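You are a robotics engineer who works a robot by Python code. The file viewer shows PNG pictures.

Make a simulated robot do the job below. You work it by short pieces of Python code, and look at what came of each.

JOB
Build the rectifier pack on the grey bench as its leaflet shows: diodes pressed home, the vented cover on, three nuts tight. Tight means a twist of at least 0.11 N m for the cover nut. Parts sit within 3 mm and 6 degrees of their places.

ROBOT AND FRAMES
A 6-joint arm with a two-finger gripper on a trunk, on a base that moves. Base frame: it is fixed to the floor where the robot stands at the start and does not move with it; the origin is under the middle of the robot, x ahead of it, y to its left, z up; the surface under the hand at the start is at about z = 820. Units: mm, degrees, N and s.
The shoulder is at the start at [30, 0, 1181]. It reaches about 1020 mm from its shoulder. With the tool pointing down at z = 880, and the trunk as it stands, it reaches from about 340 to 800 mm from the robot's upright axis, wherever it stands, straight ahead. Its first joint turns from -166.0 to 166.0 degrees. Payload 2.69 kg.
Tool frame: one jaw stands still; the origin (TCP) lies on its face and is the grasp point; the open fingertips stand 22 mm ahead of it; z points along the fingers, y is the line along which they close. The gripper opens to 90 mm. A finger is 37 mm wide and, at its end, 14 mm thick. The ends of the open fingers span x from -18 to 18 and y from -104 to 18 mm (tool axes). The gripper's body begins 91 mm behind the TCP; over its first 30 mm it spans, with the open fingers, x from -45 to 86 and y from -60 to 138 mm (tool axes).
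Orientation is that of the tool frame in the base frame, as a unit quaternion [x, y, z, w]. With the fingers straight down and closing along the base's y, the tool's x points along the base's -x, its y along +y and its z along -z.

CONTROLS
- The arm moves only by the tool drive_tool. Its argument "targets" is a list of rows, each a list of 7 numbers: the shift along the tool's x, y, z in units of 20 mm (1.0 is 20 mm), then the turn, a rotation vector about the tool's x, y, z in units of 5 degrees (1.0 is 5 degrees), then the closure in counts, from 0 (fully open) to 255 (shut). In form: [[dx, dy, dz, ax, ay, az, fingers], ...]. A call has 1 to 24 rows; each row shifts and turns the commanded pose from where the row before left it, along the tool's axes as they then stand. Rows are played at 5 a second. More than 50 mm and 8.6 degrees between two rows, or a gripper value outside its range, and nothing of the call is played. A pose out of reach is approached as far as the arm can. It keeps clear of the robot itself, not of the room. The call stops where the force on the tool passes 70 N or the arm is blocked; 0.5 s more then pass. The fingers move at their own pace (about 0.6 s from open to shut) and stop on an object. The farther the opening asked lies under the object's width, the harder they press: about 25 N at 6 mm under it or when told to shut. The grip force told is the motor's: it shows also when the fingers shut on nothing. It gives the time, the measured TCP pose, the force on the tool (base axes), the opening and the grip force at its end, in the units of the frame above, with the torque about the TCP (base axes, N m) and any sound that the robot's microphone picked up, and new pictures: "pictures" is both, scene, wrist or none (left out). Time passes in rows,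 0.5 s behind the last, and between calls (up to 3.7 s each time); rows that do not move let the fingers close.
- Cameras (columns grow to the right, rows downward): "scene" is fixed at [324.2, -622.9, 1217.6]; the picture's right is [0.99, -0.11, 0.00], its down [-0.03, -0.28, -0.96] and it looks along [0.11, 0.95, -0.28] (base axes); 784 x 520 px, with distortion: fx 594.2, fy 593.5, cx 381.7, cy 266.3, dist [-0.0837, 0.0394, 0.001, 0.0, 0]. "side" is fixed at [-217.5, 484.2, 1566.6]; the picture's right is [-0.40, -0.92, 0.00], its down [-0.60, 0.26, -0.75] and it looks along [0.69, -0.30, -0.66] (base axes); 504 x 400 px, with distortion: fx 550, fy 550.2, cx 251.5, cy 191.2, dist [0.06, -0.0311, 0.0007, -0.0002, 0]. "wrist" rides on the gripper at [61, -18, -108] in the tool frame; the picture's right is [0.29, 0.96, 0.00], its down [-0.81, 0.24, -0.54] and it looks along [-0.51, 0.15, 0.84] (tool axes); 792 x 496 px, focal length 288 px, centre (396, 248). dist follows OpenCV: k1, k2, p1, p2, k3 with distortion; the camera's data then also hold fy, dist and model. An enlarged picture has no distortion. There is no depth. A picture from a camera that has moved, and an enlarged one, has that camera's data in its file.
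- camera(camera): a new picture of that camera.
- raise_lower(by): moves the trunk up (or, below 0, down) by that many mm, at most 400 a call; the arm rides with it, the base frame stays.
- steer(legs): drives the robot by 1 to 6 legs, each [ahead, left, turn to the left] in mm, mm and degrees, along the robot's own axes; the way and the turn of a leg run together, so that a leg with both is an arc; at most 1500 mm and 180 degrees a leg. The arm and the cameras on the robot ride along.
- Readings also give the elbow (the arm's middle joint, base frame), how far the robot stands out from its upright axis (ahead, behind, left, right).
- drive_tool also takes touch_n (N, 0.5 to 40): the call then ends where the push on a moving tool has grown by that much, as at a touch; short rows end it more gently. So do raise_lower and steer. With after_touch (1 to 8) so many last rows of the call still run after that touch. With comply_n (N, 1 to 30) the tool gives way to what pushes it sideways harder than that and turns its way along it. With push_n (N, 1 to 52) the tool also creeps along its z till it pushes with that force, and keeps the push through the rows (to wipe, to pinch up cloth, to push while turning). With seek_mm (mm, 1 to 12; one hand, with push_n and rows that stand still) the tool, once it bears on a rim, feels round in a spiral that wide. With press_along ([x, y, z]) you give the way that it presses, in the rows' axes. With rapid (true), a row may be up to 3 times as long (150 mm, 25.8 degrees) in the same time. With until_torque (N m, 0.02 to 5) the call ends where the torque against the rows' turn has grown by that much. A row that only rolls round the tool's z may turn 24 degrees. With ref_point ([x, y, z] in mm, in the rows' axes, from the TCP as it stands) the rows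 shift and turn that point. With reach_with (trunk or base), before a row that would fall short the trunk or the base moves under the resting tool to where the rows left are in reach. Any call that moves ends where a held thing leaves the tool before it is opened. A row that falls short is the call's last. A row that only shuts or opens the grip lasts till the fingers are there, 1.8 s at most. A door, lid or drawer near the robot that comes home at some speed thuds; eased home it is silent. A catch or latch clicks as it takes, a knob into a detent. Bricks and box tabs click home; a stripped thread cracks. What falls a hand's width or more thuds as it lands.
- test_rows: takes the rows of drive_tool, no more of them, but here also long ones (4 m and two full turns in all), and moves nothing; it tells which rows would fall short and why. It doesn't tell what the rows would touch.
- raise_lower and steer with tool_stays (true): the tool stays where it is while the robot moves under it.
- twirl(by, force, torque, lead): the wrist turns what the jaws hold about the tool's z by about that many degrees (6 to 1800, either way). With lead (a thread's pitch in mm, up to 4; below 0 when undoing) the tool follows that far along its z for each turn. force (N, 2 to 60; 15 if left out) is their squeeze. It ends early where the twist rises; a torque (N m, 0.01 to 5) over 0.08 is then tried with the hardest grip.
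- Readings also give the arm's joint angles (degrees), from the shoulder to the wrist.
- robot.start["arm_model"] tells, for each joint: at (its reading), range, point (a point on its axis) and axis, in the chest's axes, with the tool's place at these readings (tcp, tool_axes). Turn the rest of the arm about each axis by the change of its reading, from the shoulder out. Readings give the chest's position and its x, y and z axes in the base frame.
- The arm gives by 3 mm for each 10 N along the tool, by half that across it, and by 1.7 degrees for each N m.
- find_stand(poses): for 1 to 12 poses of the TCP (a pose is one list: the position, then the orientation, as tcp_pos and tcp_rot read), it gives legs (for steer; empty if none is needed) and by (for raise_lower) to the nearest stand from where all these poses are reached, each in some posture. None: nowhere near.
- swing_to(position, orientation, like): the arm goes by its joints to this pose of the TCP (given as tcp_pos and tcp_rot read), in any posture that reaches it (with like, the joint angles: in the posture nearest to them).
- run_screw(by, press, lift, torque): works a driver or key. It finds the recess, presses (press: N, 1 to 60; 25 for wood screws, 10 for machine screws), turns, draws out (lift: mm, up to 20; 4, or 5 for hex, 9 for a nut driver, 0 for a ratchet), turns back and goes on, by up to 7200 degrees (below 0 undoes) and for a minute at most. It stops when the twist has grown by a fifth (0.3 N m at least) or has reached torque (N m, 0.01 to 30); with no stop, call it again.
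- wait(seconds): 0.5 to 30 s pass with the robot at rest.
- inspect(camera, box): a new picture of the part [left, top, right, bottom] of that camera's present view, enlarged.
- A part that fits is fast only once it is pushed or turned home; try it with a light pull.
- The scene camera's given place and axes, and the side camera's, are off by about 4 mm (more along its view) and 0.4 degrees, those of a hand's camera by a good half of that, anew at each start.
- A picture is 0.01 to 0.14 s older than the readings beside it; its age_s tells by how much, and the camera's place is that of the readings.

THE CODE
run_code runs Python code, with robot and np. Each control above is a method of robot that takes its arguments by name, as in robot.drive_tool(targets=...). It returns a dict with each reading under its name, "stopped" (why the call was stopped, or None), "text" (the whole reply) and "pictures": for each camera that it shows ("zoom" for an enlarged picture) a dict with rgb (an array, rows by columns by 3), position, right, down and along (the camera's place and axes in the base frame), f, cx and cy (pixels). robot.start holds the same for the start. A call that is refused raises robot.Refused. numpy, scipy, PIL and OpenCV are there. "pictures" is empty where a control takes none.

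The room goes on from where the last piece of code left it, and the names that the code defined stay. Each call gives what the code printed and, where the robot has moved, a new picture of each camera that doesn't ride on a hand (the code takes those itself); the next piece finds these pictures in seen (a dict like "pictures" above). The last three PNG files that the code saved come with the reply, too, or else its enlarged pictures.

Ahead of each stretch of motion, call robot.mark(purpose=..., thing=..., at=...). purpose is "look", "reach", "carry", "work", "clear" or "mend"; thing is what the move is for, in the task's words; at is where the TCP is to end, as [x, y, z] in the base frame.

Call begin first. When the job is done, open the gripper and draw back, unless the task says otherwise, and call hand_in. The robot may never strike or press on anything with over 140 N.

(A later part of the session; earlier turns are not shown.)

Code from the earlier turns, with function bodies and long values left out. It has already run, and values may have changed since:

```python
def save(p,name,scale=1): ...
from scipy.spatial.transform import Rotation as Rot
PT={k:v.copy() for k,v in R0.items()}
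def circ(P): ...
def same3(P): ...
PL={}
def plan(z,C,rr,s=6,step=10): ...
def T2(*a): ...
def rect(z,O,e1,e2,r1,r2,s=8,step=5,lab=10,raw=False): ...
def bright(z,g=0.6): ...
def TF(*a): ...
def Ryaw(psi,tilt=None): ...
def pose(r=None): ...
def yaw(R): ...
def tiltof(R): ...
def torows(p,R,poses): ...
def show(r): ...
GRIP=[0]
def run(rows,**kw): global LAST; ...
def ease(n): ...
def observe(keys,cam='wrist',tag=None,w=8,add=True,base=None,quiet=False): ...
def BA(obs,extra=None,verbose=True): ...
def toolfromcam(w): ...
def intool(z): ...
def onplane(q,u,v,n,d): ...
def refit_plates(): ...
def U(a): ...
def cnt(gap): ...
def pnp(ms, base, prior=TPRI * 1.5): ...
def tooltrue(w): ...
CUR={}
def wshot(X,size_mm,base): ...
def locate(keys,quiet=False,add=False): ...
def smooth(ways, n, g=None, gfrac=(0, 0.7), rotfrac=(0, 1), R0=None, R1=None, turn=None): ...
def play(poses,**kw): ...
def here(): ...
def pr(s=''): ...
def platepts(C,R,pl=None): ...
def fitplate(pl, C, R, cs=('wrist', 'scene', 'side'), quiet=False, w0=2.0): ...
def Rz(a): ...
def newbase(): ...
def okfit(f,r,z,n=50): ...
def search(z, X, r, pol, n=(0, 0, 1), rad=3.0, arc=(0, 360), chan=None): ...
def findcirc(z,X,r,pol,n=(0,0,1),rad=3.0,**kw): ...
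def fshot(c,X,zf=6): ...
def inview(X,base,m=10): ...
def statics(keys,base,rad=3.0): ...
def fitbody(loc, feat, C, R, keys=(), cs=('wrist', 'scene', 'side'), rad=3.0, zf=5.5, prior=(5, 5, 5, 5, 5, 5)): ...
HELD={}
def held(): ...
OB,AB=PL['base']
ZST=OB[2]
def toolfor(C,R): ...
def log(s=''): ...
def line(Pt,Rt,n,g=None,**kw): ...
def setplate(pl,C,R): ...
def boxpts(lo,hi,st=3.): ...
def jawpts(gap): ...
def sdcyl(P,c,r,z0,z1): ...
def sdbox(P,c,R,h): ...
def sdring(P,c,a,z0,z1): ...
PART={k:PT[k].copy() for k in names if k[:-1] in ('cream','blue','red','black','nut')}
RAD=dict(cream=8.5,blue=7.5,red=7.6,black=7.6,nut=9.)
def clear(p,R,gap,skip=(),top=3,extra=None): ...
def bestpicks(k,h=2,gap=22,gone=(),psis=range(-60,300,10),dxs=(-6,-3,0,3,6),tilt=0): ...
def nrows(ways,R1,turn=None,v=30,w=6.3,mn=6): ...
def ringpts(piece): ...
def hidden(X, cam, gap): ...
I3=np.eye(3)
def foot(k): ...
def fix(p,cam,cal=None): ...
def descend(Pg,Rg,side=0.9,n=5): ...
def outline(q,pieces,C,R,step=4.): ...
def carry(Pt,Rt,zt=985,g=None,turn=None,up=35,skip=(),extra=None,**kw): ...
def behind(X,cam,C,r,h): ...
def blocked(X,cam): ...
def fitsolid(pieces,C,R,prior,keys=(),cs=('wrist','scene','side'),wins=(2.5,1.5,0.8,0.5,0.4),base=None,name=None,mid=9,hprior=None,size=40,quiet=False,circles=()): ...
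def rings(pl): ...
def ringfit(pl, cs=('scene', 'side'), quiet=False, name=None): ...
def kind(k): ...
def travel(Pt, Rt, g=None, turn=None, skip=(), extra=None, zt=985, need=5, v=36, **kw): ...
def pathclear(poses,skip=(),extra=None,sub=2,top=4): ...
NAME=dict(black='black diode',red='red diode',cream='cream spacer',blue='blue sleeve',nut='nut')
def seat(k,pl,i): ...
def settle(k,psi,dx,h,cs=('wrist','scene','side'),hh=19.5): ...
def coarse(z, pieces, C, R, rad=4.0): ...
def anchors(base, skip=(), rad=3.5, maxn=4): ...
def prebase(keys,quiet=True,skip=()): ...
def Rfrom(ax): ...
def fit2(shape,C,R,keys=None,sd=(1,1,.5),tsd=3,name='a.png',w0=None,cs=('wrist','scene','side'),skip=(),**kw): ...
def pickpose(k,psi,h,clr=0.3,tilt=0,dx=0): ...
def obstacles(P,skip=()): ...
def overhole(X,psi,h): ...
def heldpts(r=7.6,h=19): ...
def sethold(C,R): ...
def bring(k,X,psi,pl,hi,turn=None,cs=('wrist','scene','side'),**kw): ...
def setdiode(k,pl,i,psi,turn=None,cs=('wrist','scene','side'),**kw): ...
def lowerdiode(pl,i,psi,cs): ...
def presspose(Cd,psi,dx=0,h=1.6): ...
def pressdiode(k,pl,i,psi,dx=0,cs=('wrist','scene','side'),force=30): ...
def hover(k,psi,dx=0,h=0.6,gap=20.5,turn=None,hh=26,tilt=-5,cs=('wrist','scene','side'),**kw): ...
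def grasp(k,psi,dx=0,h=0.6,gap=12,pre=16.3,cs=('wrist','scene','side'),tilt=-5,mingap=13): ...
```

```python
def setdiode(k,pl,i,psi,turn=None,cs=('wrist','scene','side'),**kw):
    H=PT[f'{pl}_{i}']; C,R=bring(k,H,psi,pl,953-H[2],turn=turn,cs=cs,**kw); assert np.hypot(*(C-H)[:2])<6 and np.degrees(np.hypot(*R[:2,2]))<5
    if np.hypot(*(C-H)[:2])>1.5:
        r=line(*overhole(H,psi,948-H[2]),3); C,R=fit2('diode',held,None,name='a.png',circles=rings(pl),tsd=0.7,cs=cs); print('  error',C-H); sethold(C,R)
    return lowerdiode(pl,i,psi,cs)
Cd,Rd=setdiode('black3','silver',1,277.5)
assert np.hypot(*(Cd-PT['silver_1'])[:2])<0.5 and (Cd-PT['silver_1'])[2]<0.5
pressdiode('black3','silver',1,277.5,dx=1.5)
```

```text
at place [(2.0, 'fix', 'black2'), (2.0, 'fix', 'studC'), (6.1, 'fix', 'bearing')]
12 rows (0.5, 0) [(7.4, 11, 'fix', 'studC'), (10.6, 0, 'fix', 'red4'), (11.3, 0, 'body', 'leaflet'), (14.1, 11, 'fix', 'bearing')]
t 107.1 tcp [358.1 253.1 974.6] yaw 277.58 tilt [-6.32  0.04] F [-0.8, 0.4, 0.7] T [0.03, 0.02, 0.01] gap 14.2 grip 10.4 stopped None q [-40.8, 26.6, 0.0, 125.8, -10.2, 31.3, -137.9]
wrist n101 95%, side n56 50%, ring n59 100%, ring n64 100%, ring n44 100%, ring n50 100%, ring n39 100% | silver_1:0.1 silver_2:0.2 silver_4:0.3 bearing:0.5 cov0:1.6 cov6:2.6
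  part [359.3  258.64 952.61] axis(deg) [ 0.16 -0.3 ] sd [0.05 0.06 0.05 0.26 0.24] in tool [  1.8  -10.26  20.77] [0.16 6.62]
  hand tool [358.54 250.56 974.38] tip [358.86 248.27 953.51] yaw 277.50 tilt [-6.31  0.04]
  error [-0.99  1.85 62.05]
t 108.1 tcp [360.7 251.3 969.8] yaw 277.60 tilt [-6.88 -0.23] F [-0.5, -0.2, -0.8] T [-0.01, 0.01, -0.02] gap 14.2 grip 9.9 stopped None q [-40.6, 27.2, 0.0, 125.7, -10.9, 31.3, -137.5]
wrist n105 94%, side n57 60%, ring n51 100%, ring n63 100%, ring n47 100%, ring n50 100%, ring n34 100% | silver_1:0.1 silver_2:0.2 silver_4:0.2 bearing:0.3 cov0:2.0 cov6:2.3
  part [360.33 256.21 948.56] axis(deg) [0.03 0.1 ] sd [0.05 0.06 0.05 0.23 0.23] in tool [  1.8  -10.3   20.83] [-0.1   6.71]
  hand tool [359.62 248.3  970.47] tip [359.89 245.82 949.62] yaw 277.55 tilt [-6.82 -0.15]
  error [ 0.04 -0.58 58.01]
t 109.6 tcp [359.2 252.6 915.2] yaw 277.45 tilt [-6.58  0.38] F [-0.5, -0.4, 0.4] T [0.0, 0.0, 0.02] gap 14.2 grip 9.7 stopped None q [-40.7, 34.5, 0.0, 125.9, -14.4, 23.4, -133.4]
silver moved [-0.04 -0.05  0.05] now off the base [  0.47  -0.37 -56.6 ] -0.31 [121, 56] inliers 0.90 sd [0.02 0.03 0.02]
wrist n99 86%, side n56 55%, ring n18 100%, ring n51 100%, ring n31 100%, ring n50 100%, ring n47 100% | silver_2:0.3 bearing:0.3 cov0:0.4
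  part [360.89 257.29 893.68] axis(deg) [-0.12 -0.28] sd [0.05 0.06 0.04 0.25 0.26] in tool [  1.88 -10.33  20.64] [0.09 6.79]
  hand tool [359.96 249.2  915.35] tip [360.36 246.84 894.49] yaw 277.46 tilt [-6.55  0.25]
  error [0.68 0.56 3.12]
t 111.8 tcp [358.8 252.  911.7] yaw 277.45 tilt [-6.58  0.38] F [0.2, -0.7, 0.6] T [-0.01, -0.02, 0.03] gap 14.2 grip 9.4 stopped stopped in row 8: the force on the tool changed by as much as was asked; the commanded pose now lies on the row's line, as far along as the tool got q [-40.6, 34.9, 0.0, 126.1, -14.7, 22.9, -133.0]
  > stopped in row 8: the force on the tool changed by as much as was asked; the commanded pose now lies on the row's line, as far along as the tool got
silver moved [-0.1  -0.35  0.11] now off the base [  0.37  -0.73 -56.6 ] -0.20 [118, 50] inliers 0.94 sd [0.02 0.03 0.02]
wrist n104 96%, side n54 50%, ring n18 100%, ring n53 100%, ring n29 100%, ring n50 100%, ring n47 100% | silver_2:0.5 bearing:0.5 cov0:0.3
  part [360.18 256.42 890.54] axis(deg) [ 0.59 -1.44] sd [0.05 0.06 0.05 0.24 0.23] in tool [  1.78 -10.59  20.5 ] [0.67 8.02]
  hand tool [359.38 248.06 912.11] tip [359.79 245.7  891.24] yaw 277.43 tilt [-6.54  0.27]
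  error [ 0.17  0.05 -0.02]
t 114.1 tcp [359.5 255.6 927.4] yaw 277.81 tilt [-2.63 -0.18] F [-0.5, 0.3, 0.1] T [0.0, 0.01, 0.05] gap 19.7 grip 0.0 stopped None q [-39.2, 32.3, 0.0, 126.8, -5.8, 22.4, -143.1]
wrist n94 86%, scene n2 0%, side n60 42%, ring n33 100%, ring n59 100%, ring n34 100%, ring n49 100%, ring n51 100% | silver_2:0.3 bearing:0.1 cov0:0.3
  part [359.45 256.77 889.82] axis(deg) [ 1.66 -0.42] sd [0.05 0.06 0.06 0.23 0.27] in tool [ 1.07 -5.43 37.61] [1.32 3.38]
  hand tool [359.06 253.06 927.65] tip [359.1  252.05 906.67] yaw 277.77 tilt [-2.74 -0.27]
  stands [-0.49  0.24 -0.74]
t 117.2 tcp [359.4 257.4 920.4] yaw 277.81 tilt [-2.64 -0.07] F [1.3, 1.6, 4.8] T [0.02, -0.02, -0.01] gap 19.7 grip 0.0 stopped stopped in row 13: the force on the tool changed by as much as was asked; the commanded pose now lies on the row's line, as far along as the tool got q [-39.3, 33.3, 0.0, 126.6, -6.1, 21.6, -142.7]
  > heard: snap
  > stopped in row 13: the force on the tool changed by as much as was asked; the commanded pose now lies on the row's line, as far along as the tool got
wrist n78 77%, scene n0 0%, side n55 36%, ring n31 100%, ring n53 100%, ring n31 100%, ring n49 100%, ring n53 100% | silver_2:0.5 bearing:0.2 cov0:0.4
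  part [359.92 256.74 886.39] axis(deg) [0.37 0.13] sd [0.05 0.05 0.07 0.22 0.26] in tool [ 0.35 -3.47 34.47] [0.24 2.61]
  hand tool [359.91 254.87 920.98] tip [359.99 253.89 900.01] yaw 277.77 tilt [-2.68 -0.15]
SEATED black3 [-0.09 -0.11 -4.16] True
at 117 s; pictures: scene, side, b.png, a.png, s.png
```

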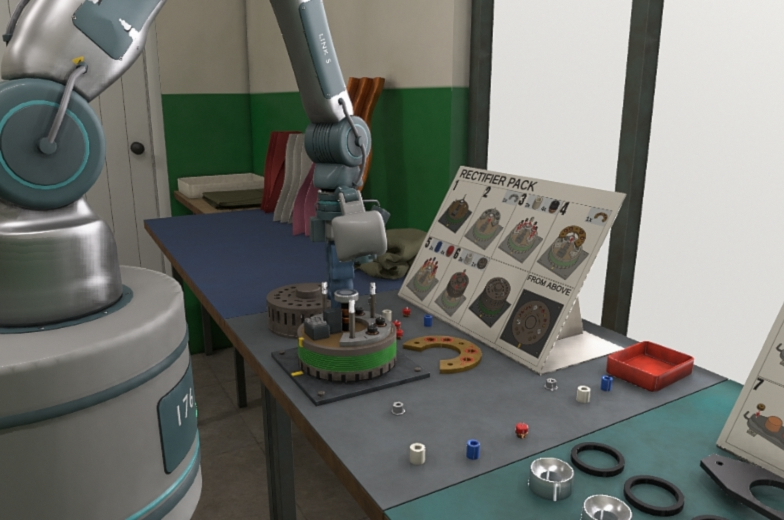

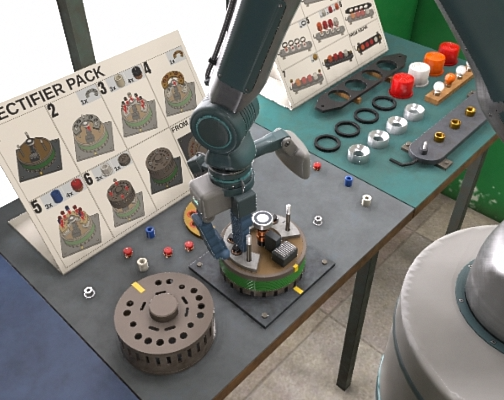

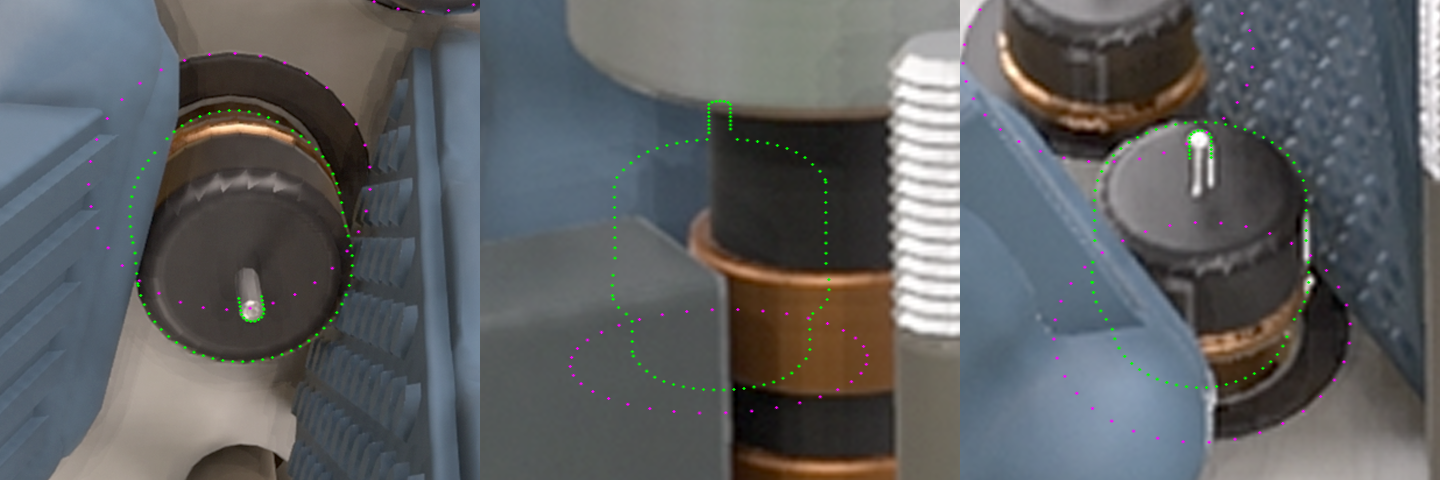

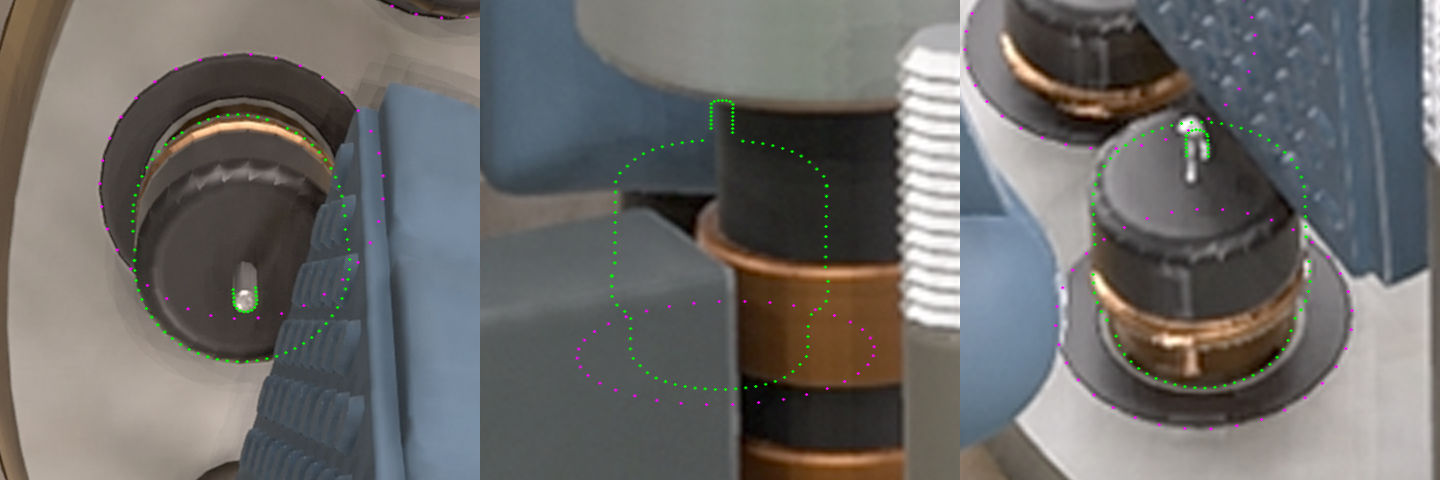

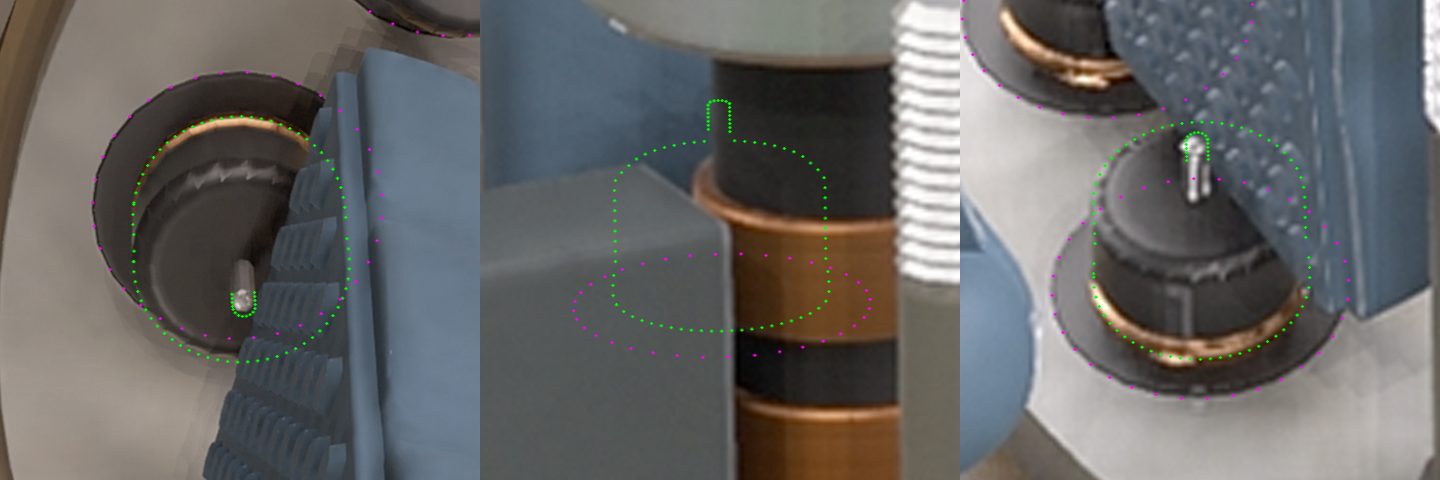

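```python
def spacerplace(stud,psi,dx,z,r=8.5):
    R=Ryaw(psi); return np.r_[PT['stud'+stud][:2],z]-R@np.array([dx,-r-1.3,21.9]),R
for s,psis in [('C',(280,288,295)),('A',(205,213.6,220)),('B',(95.8,105,115))]:
    for psi in psis:
        print(s,psi,[(dx,clear(*spacerplace(s,psi,dx,892.5),23,('silver','stud'+s,'body'),2)) for dx in (-4,0,4)])
print('cream3',bestpicks('cream3',h=0.6,gap=23,psis=range(200,310,10),dxs=(-4,0,4)))
print('cream2',bestpicks('cream2',h=0.6,gap=23,psis=range(170,260,15),dxs=(-4,0,4)))
print('cream1',bestpicks('cream1',h=0.6,gap=23,psis=range(80,140,15),dxs=(-4,0,4)))
```

```text
C 280 [(-4, [(-3.3, 'fix', 'bearing'), (4.1, 'fix', 'reg')]), (0, [(-2.2, 'fix', 'bearing'), (4.1, 'fix', 'reg')]), (4, [(-0.2, 'fix', 'bearing'), (4.1, 'fix', 'reg')])]
C 288 [(-4, [(-0.4, 'fix', 'bearing'), (3.3, 'fix', 'reg')]), (0, [(-0.4, 'fix', 'bearing'), (2.1, 'fix', 'reg')]), (4, [(-0.0, 'fix', 'bearing'), (2.0, 'fix', 'reg')])]
C 295 [(-4, [(1.5, 'fix', 'bearing'), (1.9, 'fix', 'black3')]), (0, [(1.5, 'fix', 'bearing'), (2.3, 'fix', 'reg')]), (4, [(-0.4, 'fix', 'reg'), (1.5, 'fix', 'bearing')])]
A 205 [(-4, [(2.2, 'fix', 'bearing'), (2.2, 'fix', 'black2')]), (0, [(-1.8, 'fix', 'black2'), (2.2, 'fix', 'bearing')]), (4, [(-5.8, 'fix', 'black2'), (2.2, 'fix', 'bearing')])]
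A 213.6 [(-4, [(2.3, 'fix', 'bearing'), (2.4, 'fix', 'black4')]), (0, [(-0.2, 'fix', 'black2'), (2.3, 'fix', 'bearing')]), (4, [(-4.0, 'fix', 'black2'), (2.3, 'fix', 'bearing')])]
A 220 [(-4, [(1.0, 'fix', 'black4'), (2.2, 'fix', 'bearing')]), (0, [(1.5, 'fix', 'black2'), (2.2, 'fix', 'bearing')]), (4, [(-1.6, 'fix', 'black2'), (2.2, 'fix', 'bearing')])]
B 95.8 [(-4, [(2.3, 'fix', 'bearing'), (4.0, 'fix', 'brush')]), (0, [(2.3, 'fix', 'bearing'), (5.2, 'fix', 'brush')]), (4, [(1.5, 'fix', 'black1'), (2.3, 'fix', 'bearing')])]
B 105 [(-4, [(0.8, 'fix', 'reg'), (2.2, 'fix', 'bearing')]), (0, [(2.2, 'fix', 'bearing'), (4.7, 'fix', 'reg')]), (4, [(2.2, 'fix', 'bearing'), (3.4, 'fix', 'black1')])]
B 115 [(-4, [(0.4, 'fix', 'bearing'), (1.1, 'fix', 'reg')]), (0, [(0.2, 'fix', 'bearing'), (1.1, 'fix', 'reg')]), (4, [(0.2, 'fix', 'bearing'), (3.8, 'fix', 'reg')])]
cream3 [(250, 5.0, 4, 'red4'), (260, 7.4, 4, 'red4'), (270, 8.0, 0, 'red4'), (280, 8.0, 0, 'red3'), (290, 8.0, 0, 'red3'), (300, 8.0, 0, 'red3')]
cream2 [(170, 8.0, 0, 'nut2'), (185, 5.9, -4, 'blue2'), (200, 4.8, 0, 'blue2'), (215, 5.4, 0, 'blue2'), (230, 3.8, 4, 'blue2'), (245, 8.0, 0, 'blue2')]
cream1 [(80, 8.0, 0, 'blue1'), (95, 8.0, 0, 'blue1'), (110, 8.0, 0, 'blue1'), (125, 8.0, 0, 'blue1')]
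at 117 s; pictures: none, as the robot has not moved
```

```python
hover('cream3',293,dx=-1.5,h=0.9,gap=24,tilt=0)
Cd,Rd=grasp('cream3',293,dx=-1.5,h=0.9,gap=13.5,pre=18.8,tilt=0,mingap=15)
```

```text
at pick [(12.4, 'fix', 'red3'), (16.9, 'fix', 'red4'), (20.2, 'jaw', 'red4')]
10 rows (0.5, 0) [(1.4, 0, 'fix', 'black3'), (4.2, 0, 'fix', 'studC'), (6.2, 0, 'fix', 'black2'), (9.4, 9, 'fix', 'cream3')]
t 119.6 tcp [455.  391.5 866.9] yaw 292.84 tilt [ 0.16 -0.2 ] F [-0.6, -0.7, -0.1] T [-0.01, 0.01, 0.01] gap 22.9 grip 0.1 stopped None q [-42.6, 51.3, 0.0, 96.5, 0.3, 32.1, -160.6]
wrist n145 100%, scene n39 82%, side n69 94% | gold_0:1.2 gold_1:0.4 gold_2:0.5 gold_3:2.3 gold_4:0.6 gold_5:0.4 gold_6:1.2 cov0:0.0
  part [450.06 399.95 820.87] axis(deg) [-0.01  0.01] sd [0.03 0.03 0.03 0.05 0.05] in tool [ -0.45 -13.26  46.71] [-0.28 -0.1 ]
  hand tool [455.87 387.93 867.56] tip [455.77 387.92 846.56] yaw 292.92 tilt [ 0.09 -0.27]
  moved [0.12 0.04 0.05] off aim [ 0.29 -2.53 -1.04]
t 121.1 tcp [454.  395.1 864.1] yaw 292.84 tilt [-0.18  0.31] F [-0.2, 0.6, -0.1] T [0.04, 0.02, 0.02] gap 22.9 grip 0.1 stopped None q [-43.0, 51.6, 0.0, 96.4, -0.4, 31.6, -159.5]
wrist n145 100%, scene n34 76%, side n73 95% | gold_0:1.4 gold_1:0.4 gold_2:0.4 gold_3:2.2 gold_4:0.6 gold_5:0.3 gold_6:1.3 cov0:0.1
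  part [450.06 399.96 820.9 ] axis(deg) [-0.02  0.01] sd [0.03 0.03 0.03 0.05 0.05] in tool [ -1.5  -10.43  43.59] [0.2  0.15]
  hand tool [455.29 390.98 864.52] tip [455.39 390.96 843.52] yaw 292.87 tilt [-0.16  0.21]
  off aim [-0.29  0.52  1.42]
t 122.4 tcp [454.5 394.9 842.4] yaw 292.84 tilt [-0.16  0.2 ] F [0.0, -0.6, 0.7] T [0.04, -0.01, 0.0] gap 22.9 grip 0.0 stopped None q [-43.0, 54.2, 0.0, 95.6, -0.4, 29.9, -159.5]
wrist n148 99%, side n79 96% | gold_0:1.5 gold_1:0.8 gold_2:0.6 gold_3:1.5 gold_5:2.1 gold_6:0.5
  part [450.09 399.95 820.89] axis(deg) [-0.04  0.02] sd [0.06 0.03 0.05 0.08 0.09] in tool [ -1.24 -10.64  20.9 ] [0.21 0.19]
  hand tool [455.26 390.68 841.84] tip [455.37 390.63 820.84] yaw 292.90 tilt [-0.23  0.23]
  to go (tool) [ 0.34 -0.47 -0.76]
t 123.8 tcp [454.2 395.3 842.3] yaw 292.85 tilt [0.31 0.18] F [-0.8, 0.1, -0.8] T [0.06, -0.01, 0.01] gap 15.9 grip 13.7 stopped None q [-42.9, 54.2, 0.0, 95.7, 0.2, 29.7, -160.1]
  > mean force: [0.01, 0.13, 0.29]
wrist n103 99%, side n52 92% | gold_0:1.7 gold_1:1.3 gold_2:0.8 gold_3:1.2 gold_6:0.5
  part [450.39 399.99 821.12] axis(deg) [ 0.54 -0.83] sd [0.09 0.05 0.09 0.23 0.26] in tool [ -0.92 -10.16  20.37] [0.45 0.91]
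  hand tool [455.11 390.93 841.49] tip [455.19 390.99 820.49] yaw 292.87 tilt [0.06 0.28]
at 124 s; pictures: scene, side, a.png, b.png
```

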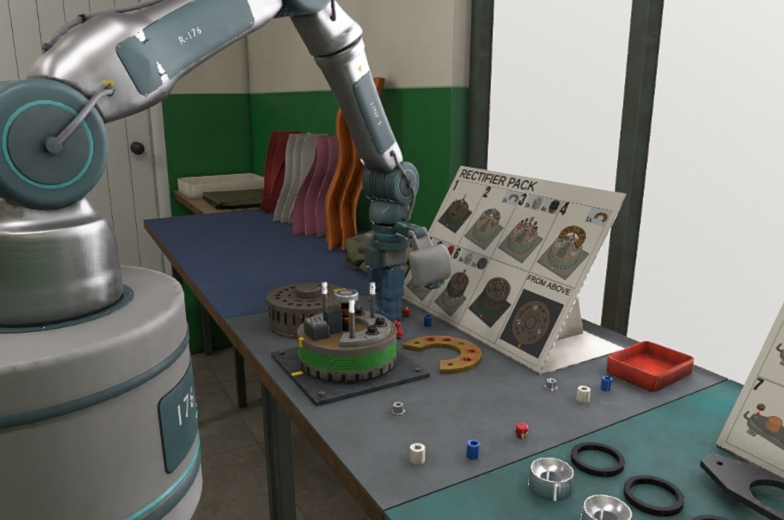

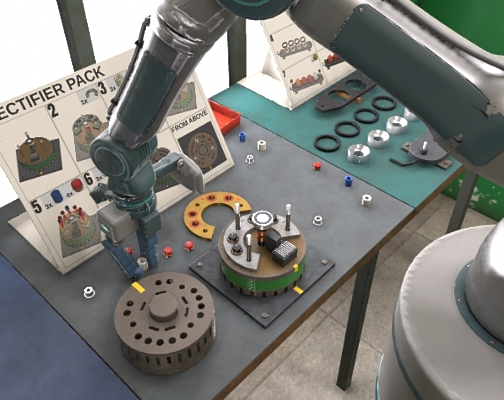

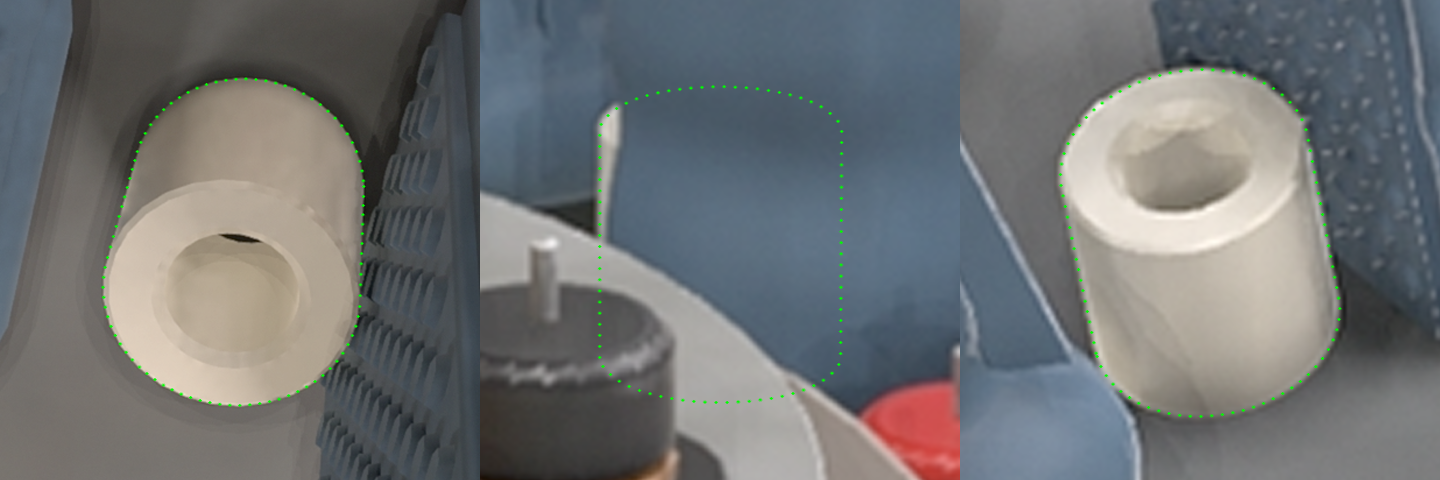

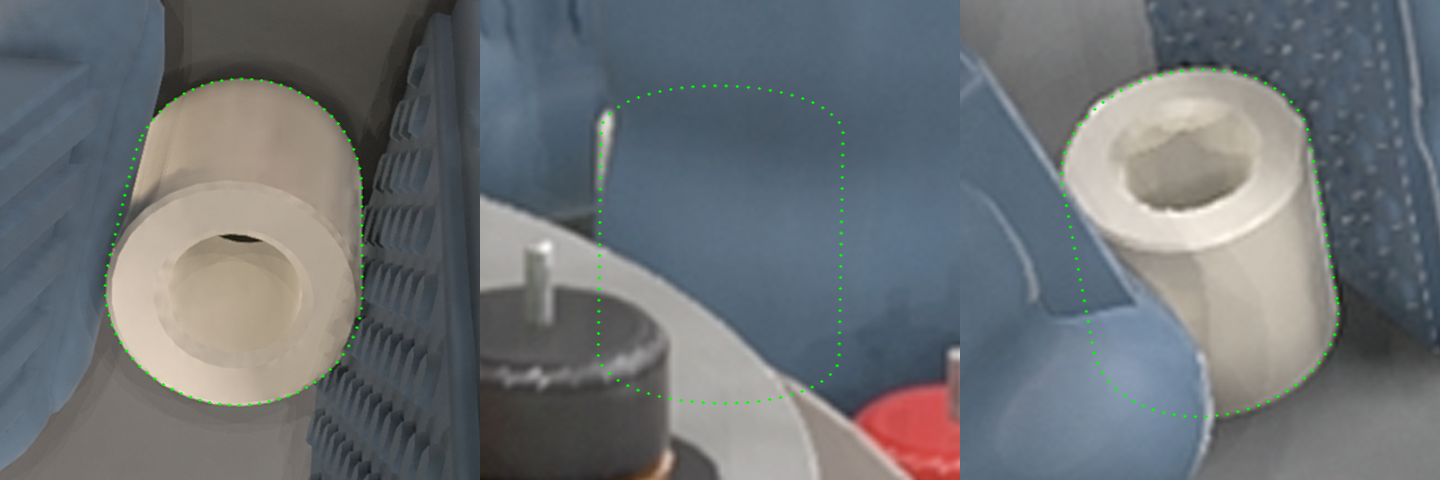

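```python
def setspacer(k,stud,psi,pl,cs=('wrist','scene','side'),turn=None,stopat=2.5,**kw):
    S=np.r_[PT['stud'+stud][:2],ZST]; zp=PL[pl][0][2]
    print('at bottom',clear(*overhole(np.r_[S[:2],zp],psi,stopat),2*RAD[k[:-1]]+5,(k,pl,'stud'+stud)))
    C,R=bring(k,S,psi,pl,7,turn=turn,cs=cs,**kw); assert np.hypot(*(C-S)[:2])<6 and np.degrees(np.hypot(*R[:2,2]))<4
    if np.hypot(*(C-S)[:2])>0.6:
        r=line(*overhole(S,psi,2.5),3); C,R=fit2(kind(k),held,None,name='a.png',circles=rings(pl),tsd=0.7,cs=cs); print('  error',C-S); sethold(C,R); assert np.hypot(*(C-S)[:2])<1.8
    Pt,Rt=overhole(S,psi,0); h0=C[2]-S[2]; tot=S[2]-zp-stopat
    hs=list(np.arange(h0-1,-4,-1.6))+list(np.linspace(-7,-tot+2,int(np.ceil(tot/4.8))))+[-tot]
    robot.mark(purpose='carry',thing=NAME[k[:-1]],at=(Pt-[0,0,tot]).tolist())
    r=play([(Pt+[0,0,h],Rt,GRIP[0]) for h in hs],touch_n=7)
    if r['stopped']: here()
    C,R=fit2(kind(k),held,None,name='b.png',circles=rings(pl),tsd=1,cs=cs); print('  above plate',C-np.r_[S[:2],zp]); sethold(C,R)
    PART[k]=np.r_[S[:2],zp+17.5]; return C,R
Cd,Rd=setspacer('cream3','C',295,'silver')
```

```text
at bottom [(1.7, 'fix', 'bearing'), (3.2, 'fix', 'reg'), (4.1, 'fix', 'black3')]
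at place [(4.9, 'fix', 'bearing'), (5.2, 'fix', 'studC'), (9.7, 'jaw', 'studC')]
11 rows (0.5, 0) [(8.3, 10, 'fix', 'studC'), (8.3, 10, 'held', 'studC'), (11.9, 10, 'fix', 'bearing'), (12.2, 0, 'fix', 'red3')]
t 126.4 tcp [340.  240.2 976.1] yaw 295.29 tilt [-0.67 -0.15] F [-0.6, 0.2, 0.3] T [-0.02, -0.03, 0.02] gap 15.9 grip 13.4 stopped None q [-38.3, 23.2, 0.0, 131.7, -1.7, 25.2, -165.5]
wrist n101 95%, side n37 97%, ring n72 100%, ring n72 100%, ring n41 100%, ring n50 100%, ring n50 100% | silver_1:0.2 silver_2:0.2 silver_4:0.1 bearing:0.1 cov0:0.3 cov3:1.7
  part [335.66 246.19 955.35] axis(deg) [ 0.16 -0.05] sd [0.05 0.05 0.06 0.24 0.24] in tool [ -1.13 -10.1   20.84] [0.02 0.84]
  hand tool [340.94 237.8  976.31] tip [341.02 237.55 955.32] yaw 295.37 tilt [-0.72 -0.11]
  error [1.25 0.22 8.19]
t 127.3 tcp [338.4 240.1 970.1] yaw 294.96 tilt [-0.76 -0.29] F [-0.1, -0.5, 0.5] T [-0.07, 0.0, -0.01] gap 15.9 grip 13.6 stopped None q [-38.4, 24.1, 0.0, 131.9, -1.8, 24.3, -164.8]
wrist n102 93%, side n38 92%, ring n72 100%, ring n72 100%, ring n40 100%, ring n50 100%, ring n54 100% | silver_1:0.3 silver_2:0.2 bearing:0.1 cov0:0.3 cov3:1.8
  part [334.08 245.51 948.81] axis(deg) [0.37 0.15] sd [0.04 0.05 0.06 0.24 0.24] in tool [ -1.12 -10.08  20.76] [0.19 0.81]
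  hand tool [339.29 237.13 969.7 ] tip [339.34 236.84 948.7 ] yaw 294.89 tilt [-0.79 -0.21]
  error [-0.33 -0.46  1.65]
t 130.9 tcp [338.6 241.1 913.7] yaw 294.96 tilt [-1.08  0.11] F [0.3, -0.9, -0.2] T [-0.03, 0.02, 0.04] gap 15.9 grip 13.7 stopped None q [-38.7, 32.3, 0.0, 132.0, -4.0, 15.8, -162.3]
wrist n85 92%, side n30 97%, ring n56 100%, ring n60 100%, ring n23 100%, ring n49 100%, ring n56 100% | silver_1:0.3 silver_2:0.1 bearing:0.1 cov3:3.1
  part [334.66 246.51 892.63] axis(deg) [-0.31  0.01] sd [0.04 0.05 0.08 0.24 0.27] in tool [ -1.18 -10.1   21.06] [-0.19  0.97]
  hand tool [339.78 238.2  913.88] tip [339.97 237.84 892.88] yaw 294.88 tilt [-1.1   0.09]
  above plate [0.25 0.54 2.07]
at 131 s; pictures: scene, side, a.png, b.png
```

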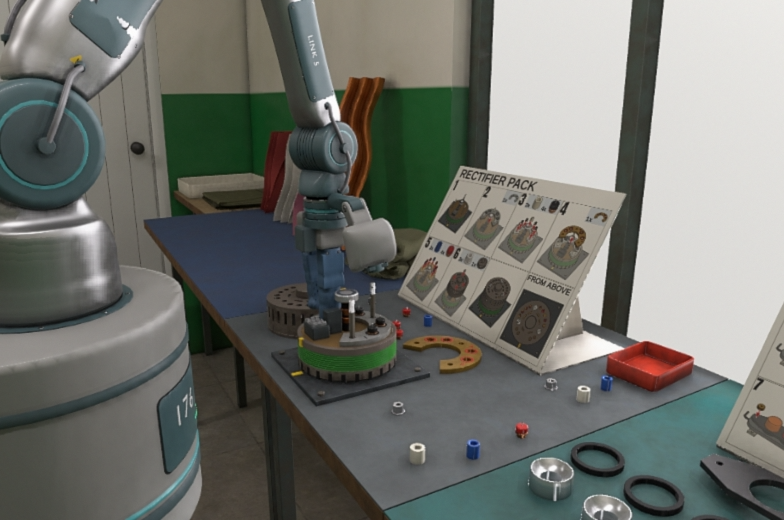

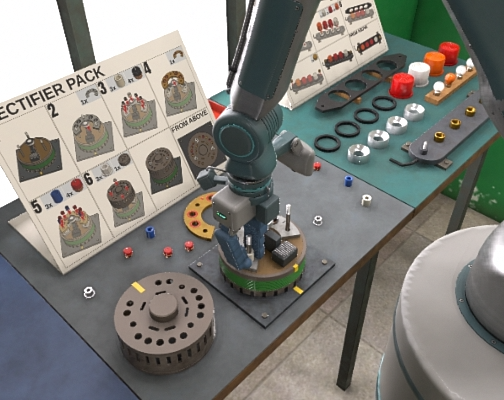

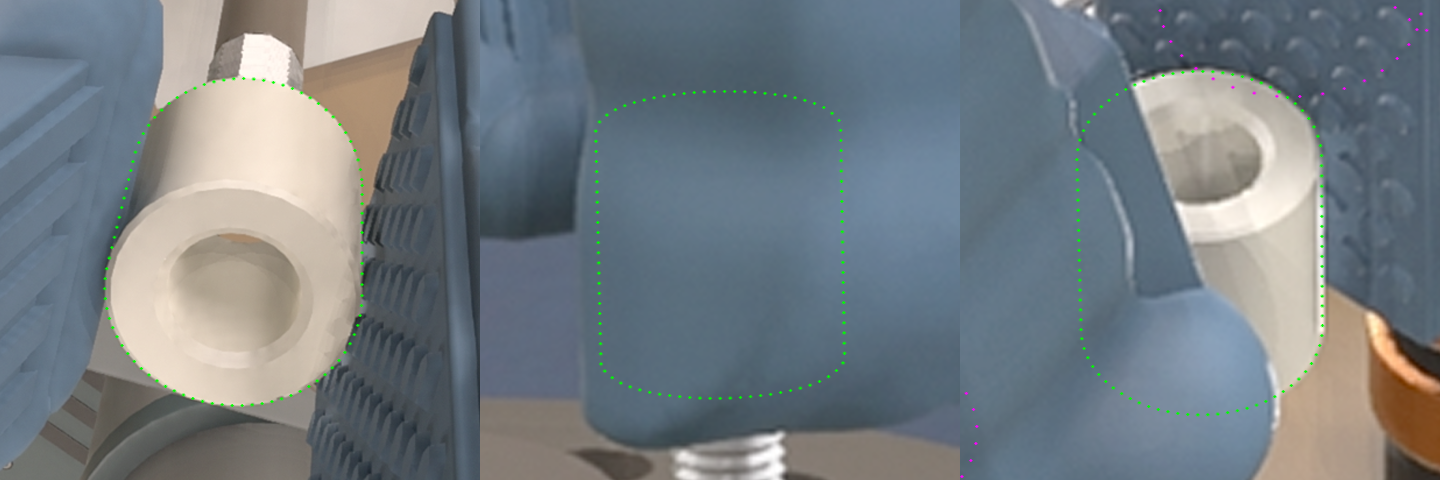

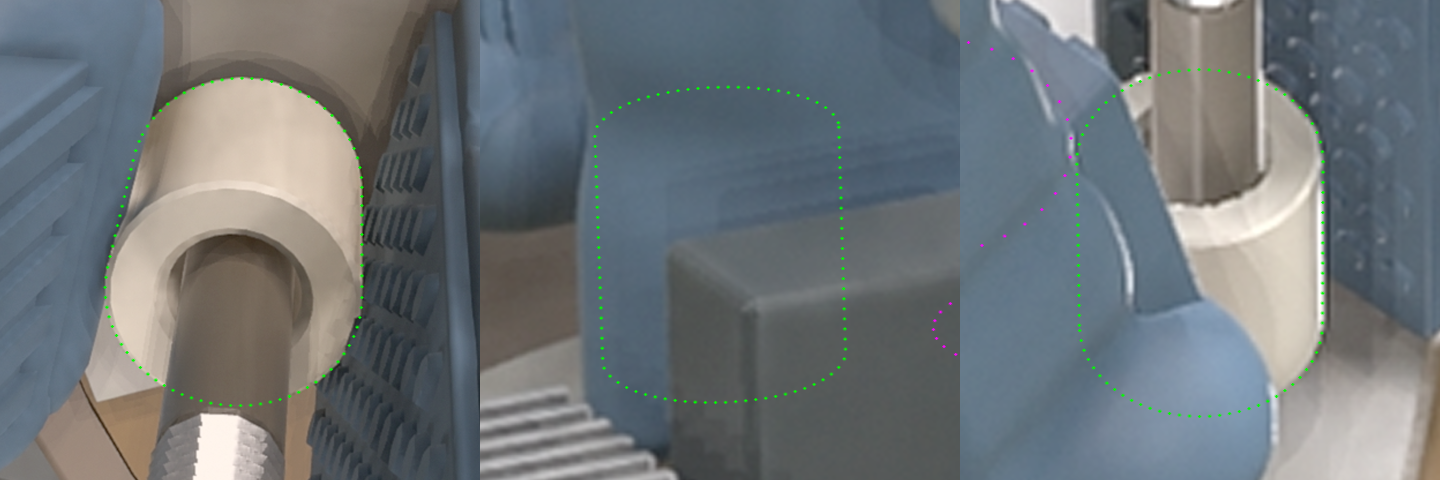

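```python
def letgo(gap,thing):
    p,R=CUR['p'],CUR['R']; g=cnt(gap); y=U(yaw(R)); H=953+21-p[2]
    robot.mark(purpose='clear',thing=thing,at=(p+[0,0,H]).tolist())
    hs=[3,11]+list(np.linspace(11,H,max(2,int(np.ceil((H-11)/20))+1))[1:])
    r=play([(p,R,g),(p,R,g)]+[(p+[0,0,h]-(1.0*y if h>20 else 0),R,g) for h in hs]); assert not r['stopped']
letgo(23.5,'cream spacer')
save(fshot('side',np.r_[OB[:2],900],5.5),'c.png',2)
hover('cream2',214,dx=-2.5,h=0.8,gap=23.5,tilt=0)
Cd,Rd=grasp('cream2',214,dx=-2.5,h=0.8,gap=13.5,pre=18.8,tilt=0,mingap=15)
```

```text
t 133.4 tcp [338.4 242.3 973.9] yaw 294.96 tilt [-1.08  0.11] F [0.1, 0.0, -0.3] T [0.0, 0.0, -0.02] gap 23.2 grip 0.0 stopped None q [-38.8, 23.5, 0.0, 131.8, -2.6, 24.8, -163.7]
at pick [(5.0, 'jaw', 'blue2'), (27.3, 'fix', 'nut2'), (31.1, 'jaw', 'nut2')]
16 rows (0.5, 0) [(9.3, 15, 'fix', 'cream2'), (11.4, 0, 'fix', 'studC'), (14.3, 0, 'fix', 'bearing'), (17.8, 15, 'jaw', 'cream2')]
t 137.0 tcp [673.3  57.5 868.7] yaw 214.21 tilt [-0.1   0.05] F [0.2, 0.4, 0.2] T [-0.02, 0.0, 0.02] gap 23.2 grip 0.1 stopped None q [-5.2, 57.7, 0.0, 80.7, -0.1, 41.4, -119.0]
wrist n144 93%, scene n72 94%, side n55 80% | gold_2:0.2 gold_3:0.4 gold_4:0.5 gold_5:0.4 red1:0.5 blue1:0.5
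  part [683.04  63.01 820.84] axis(deg) [0.01 0.  ] sd [0.02 0.03 0.03 0.05 0.05] in tool [  0.04 -13.58  48.29] [-0.04 -0.  ]
  hand tool [671.82  55.38 869.14] tip [671.81  55.39 848.14] yaw 214.21 tilt [-0.   -0.04]
  moved [0.03 0.11 0.04] off aim [-3.56  0.65  0.64]
t 138.4 tcp [676.5  58.1 864.1] yaw 213.79 tilt [-0.1   0.05] F [0.8, 0.3, -0.1] T [-0.03, 0.01, 0.0] gap 23.2 grip 0.1 stopped None q [-5.1, 58.8, 0.0, 79.6, -0.1, 41.5, -118.6]
wrist n143 94%, scene n50 88%, side n52 79% | gold_3:0.2 gold_4:0.5 gold_5:0.3 red1:0.2 blue1:0.4 cream1:2.4
  part [683.05  63.01 820.84] axis(deg) [0.01 0.01] sd [0.03 0.03 0.03 0.05 0.05] in tool [ -2.88 -11.18  42.22] [-0.02  0.03]
  hand tool [675.38  54.41 863.06] tip [675.37  54.41 842.06] yaw 213.76 tilt [-0.05 -0.02]
  off aim [ 0.01 -0.33  0.06]
t 139.8 tcp [678.   58.7 843.2] yaw 214.31 tilt [ 0.1  -0.31] F [0.5, -0.2, 1.0] T [-0.05, -0.04, 0.0] gap 23.2 grip 0.2 stopped None q [-5.0, 61.1, 0.0, 78.6, 0.6, 40.2, -119.7]
wrist n144 96%, side n36 83% | gold_4:0.4 gold_5:0.3 red1:0.5 blue1:0.3 cream1:3.2
  part [683.86  63.59 820.92] axis(deg) [-0.    0.03] sd [0.06 0.04 0.04 0.09 0.09] in tool [ -2.1  -10.93  21.08] [-0.46 -0.25]
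  hand tool [676.03  55.52 841.94] tip [676.01  55.7  820.94] yaw 214.28 tilt [ 0.23 -0.43]
  to go (tool) [ 0.24 -0.9  -0.56]
t 141.4 tcp [679.   59.2 842. ] yaw 214.31 tilt [ 0.05 -0.15] F [-0.7, 0.2, 2.0] T [0.0, 0.04, -0.04] gap 16.1 grip 14.9 stopped None q [-5.2, 61.2, 0.0, 78.3, 0.2, 40.3, -119.2]
  > mean force: [0.02, -0.02, 1.35]
wrist n110 95%, side n27 81% | gold_4:0.1 gold_5:0.1 red1:0.1 blue1:0.3 cream1:5.2
  part [684.34  64.05 821.03] axis(deg) [-0.18  0.09] sd [0.07 0.05 0.06 0.29 0.33] in tool [ -2.11 -10.12  20.72] [-0.33 -0.01]
  hand tool [677.17  56.54 841.73] tip [677.16  56.61 820.73] yaw 214.29 tilt [ 0.1  -0.16]
at 141 s; pictures: scene, side, c.png, a.png, b.png
```

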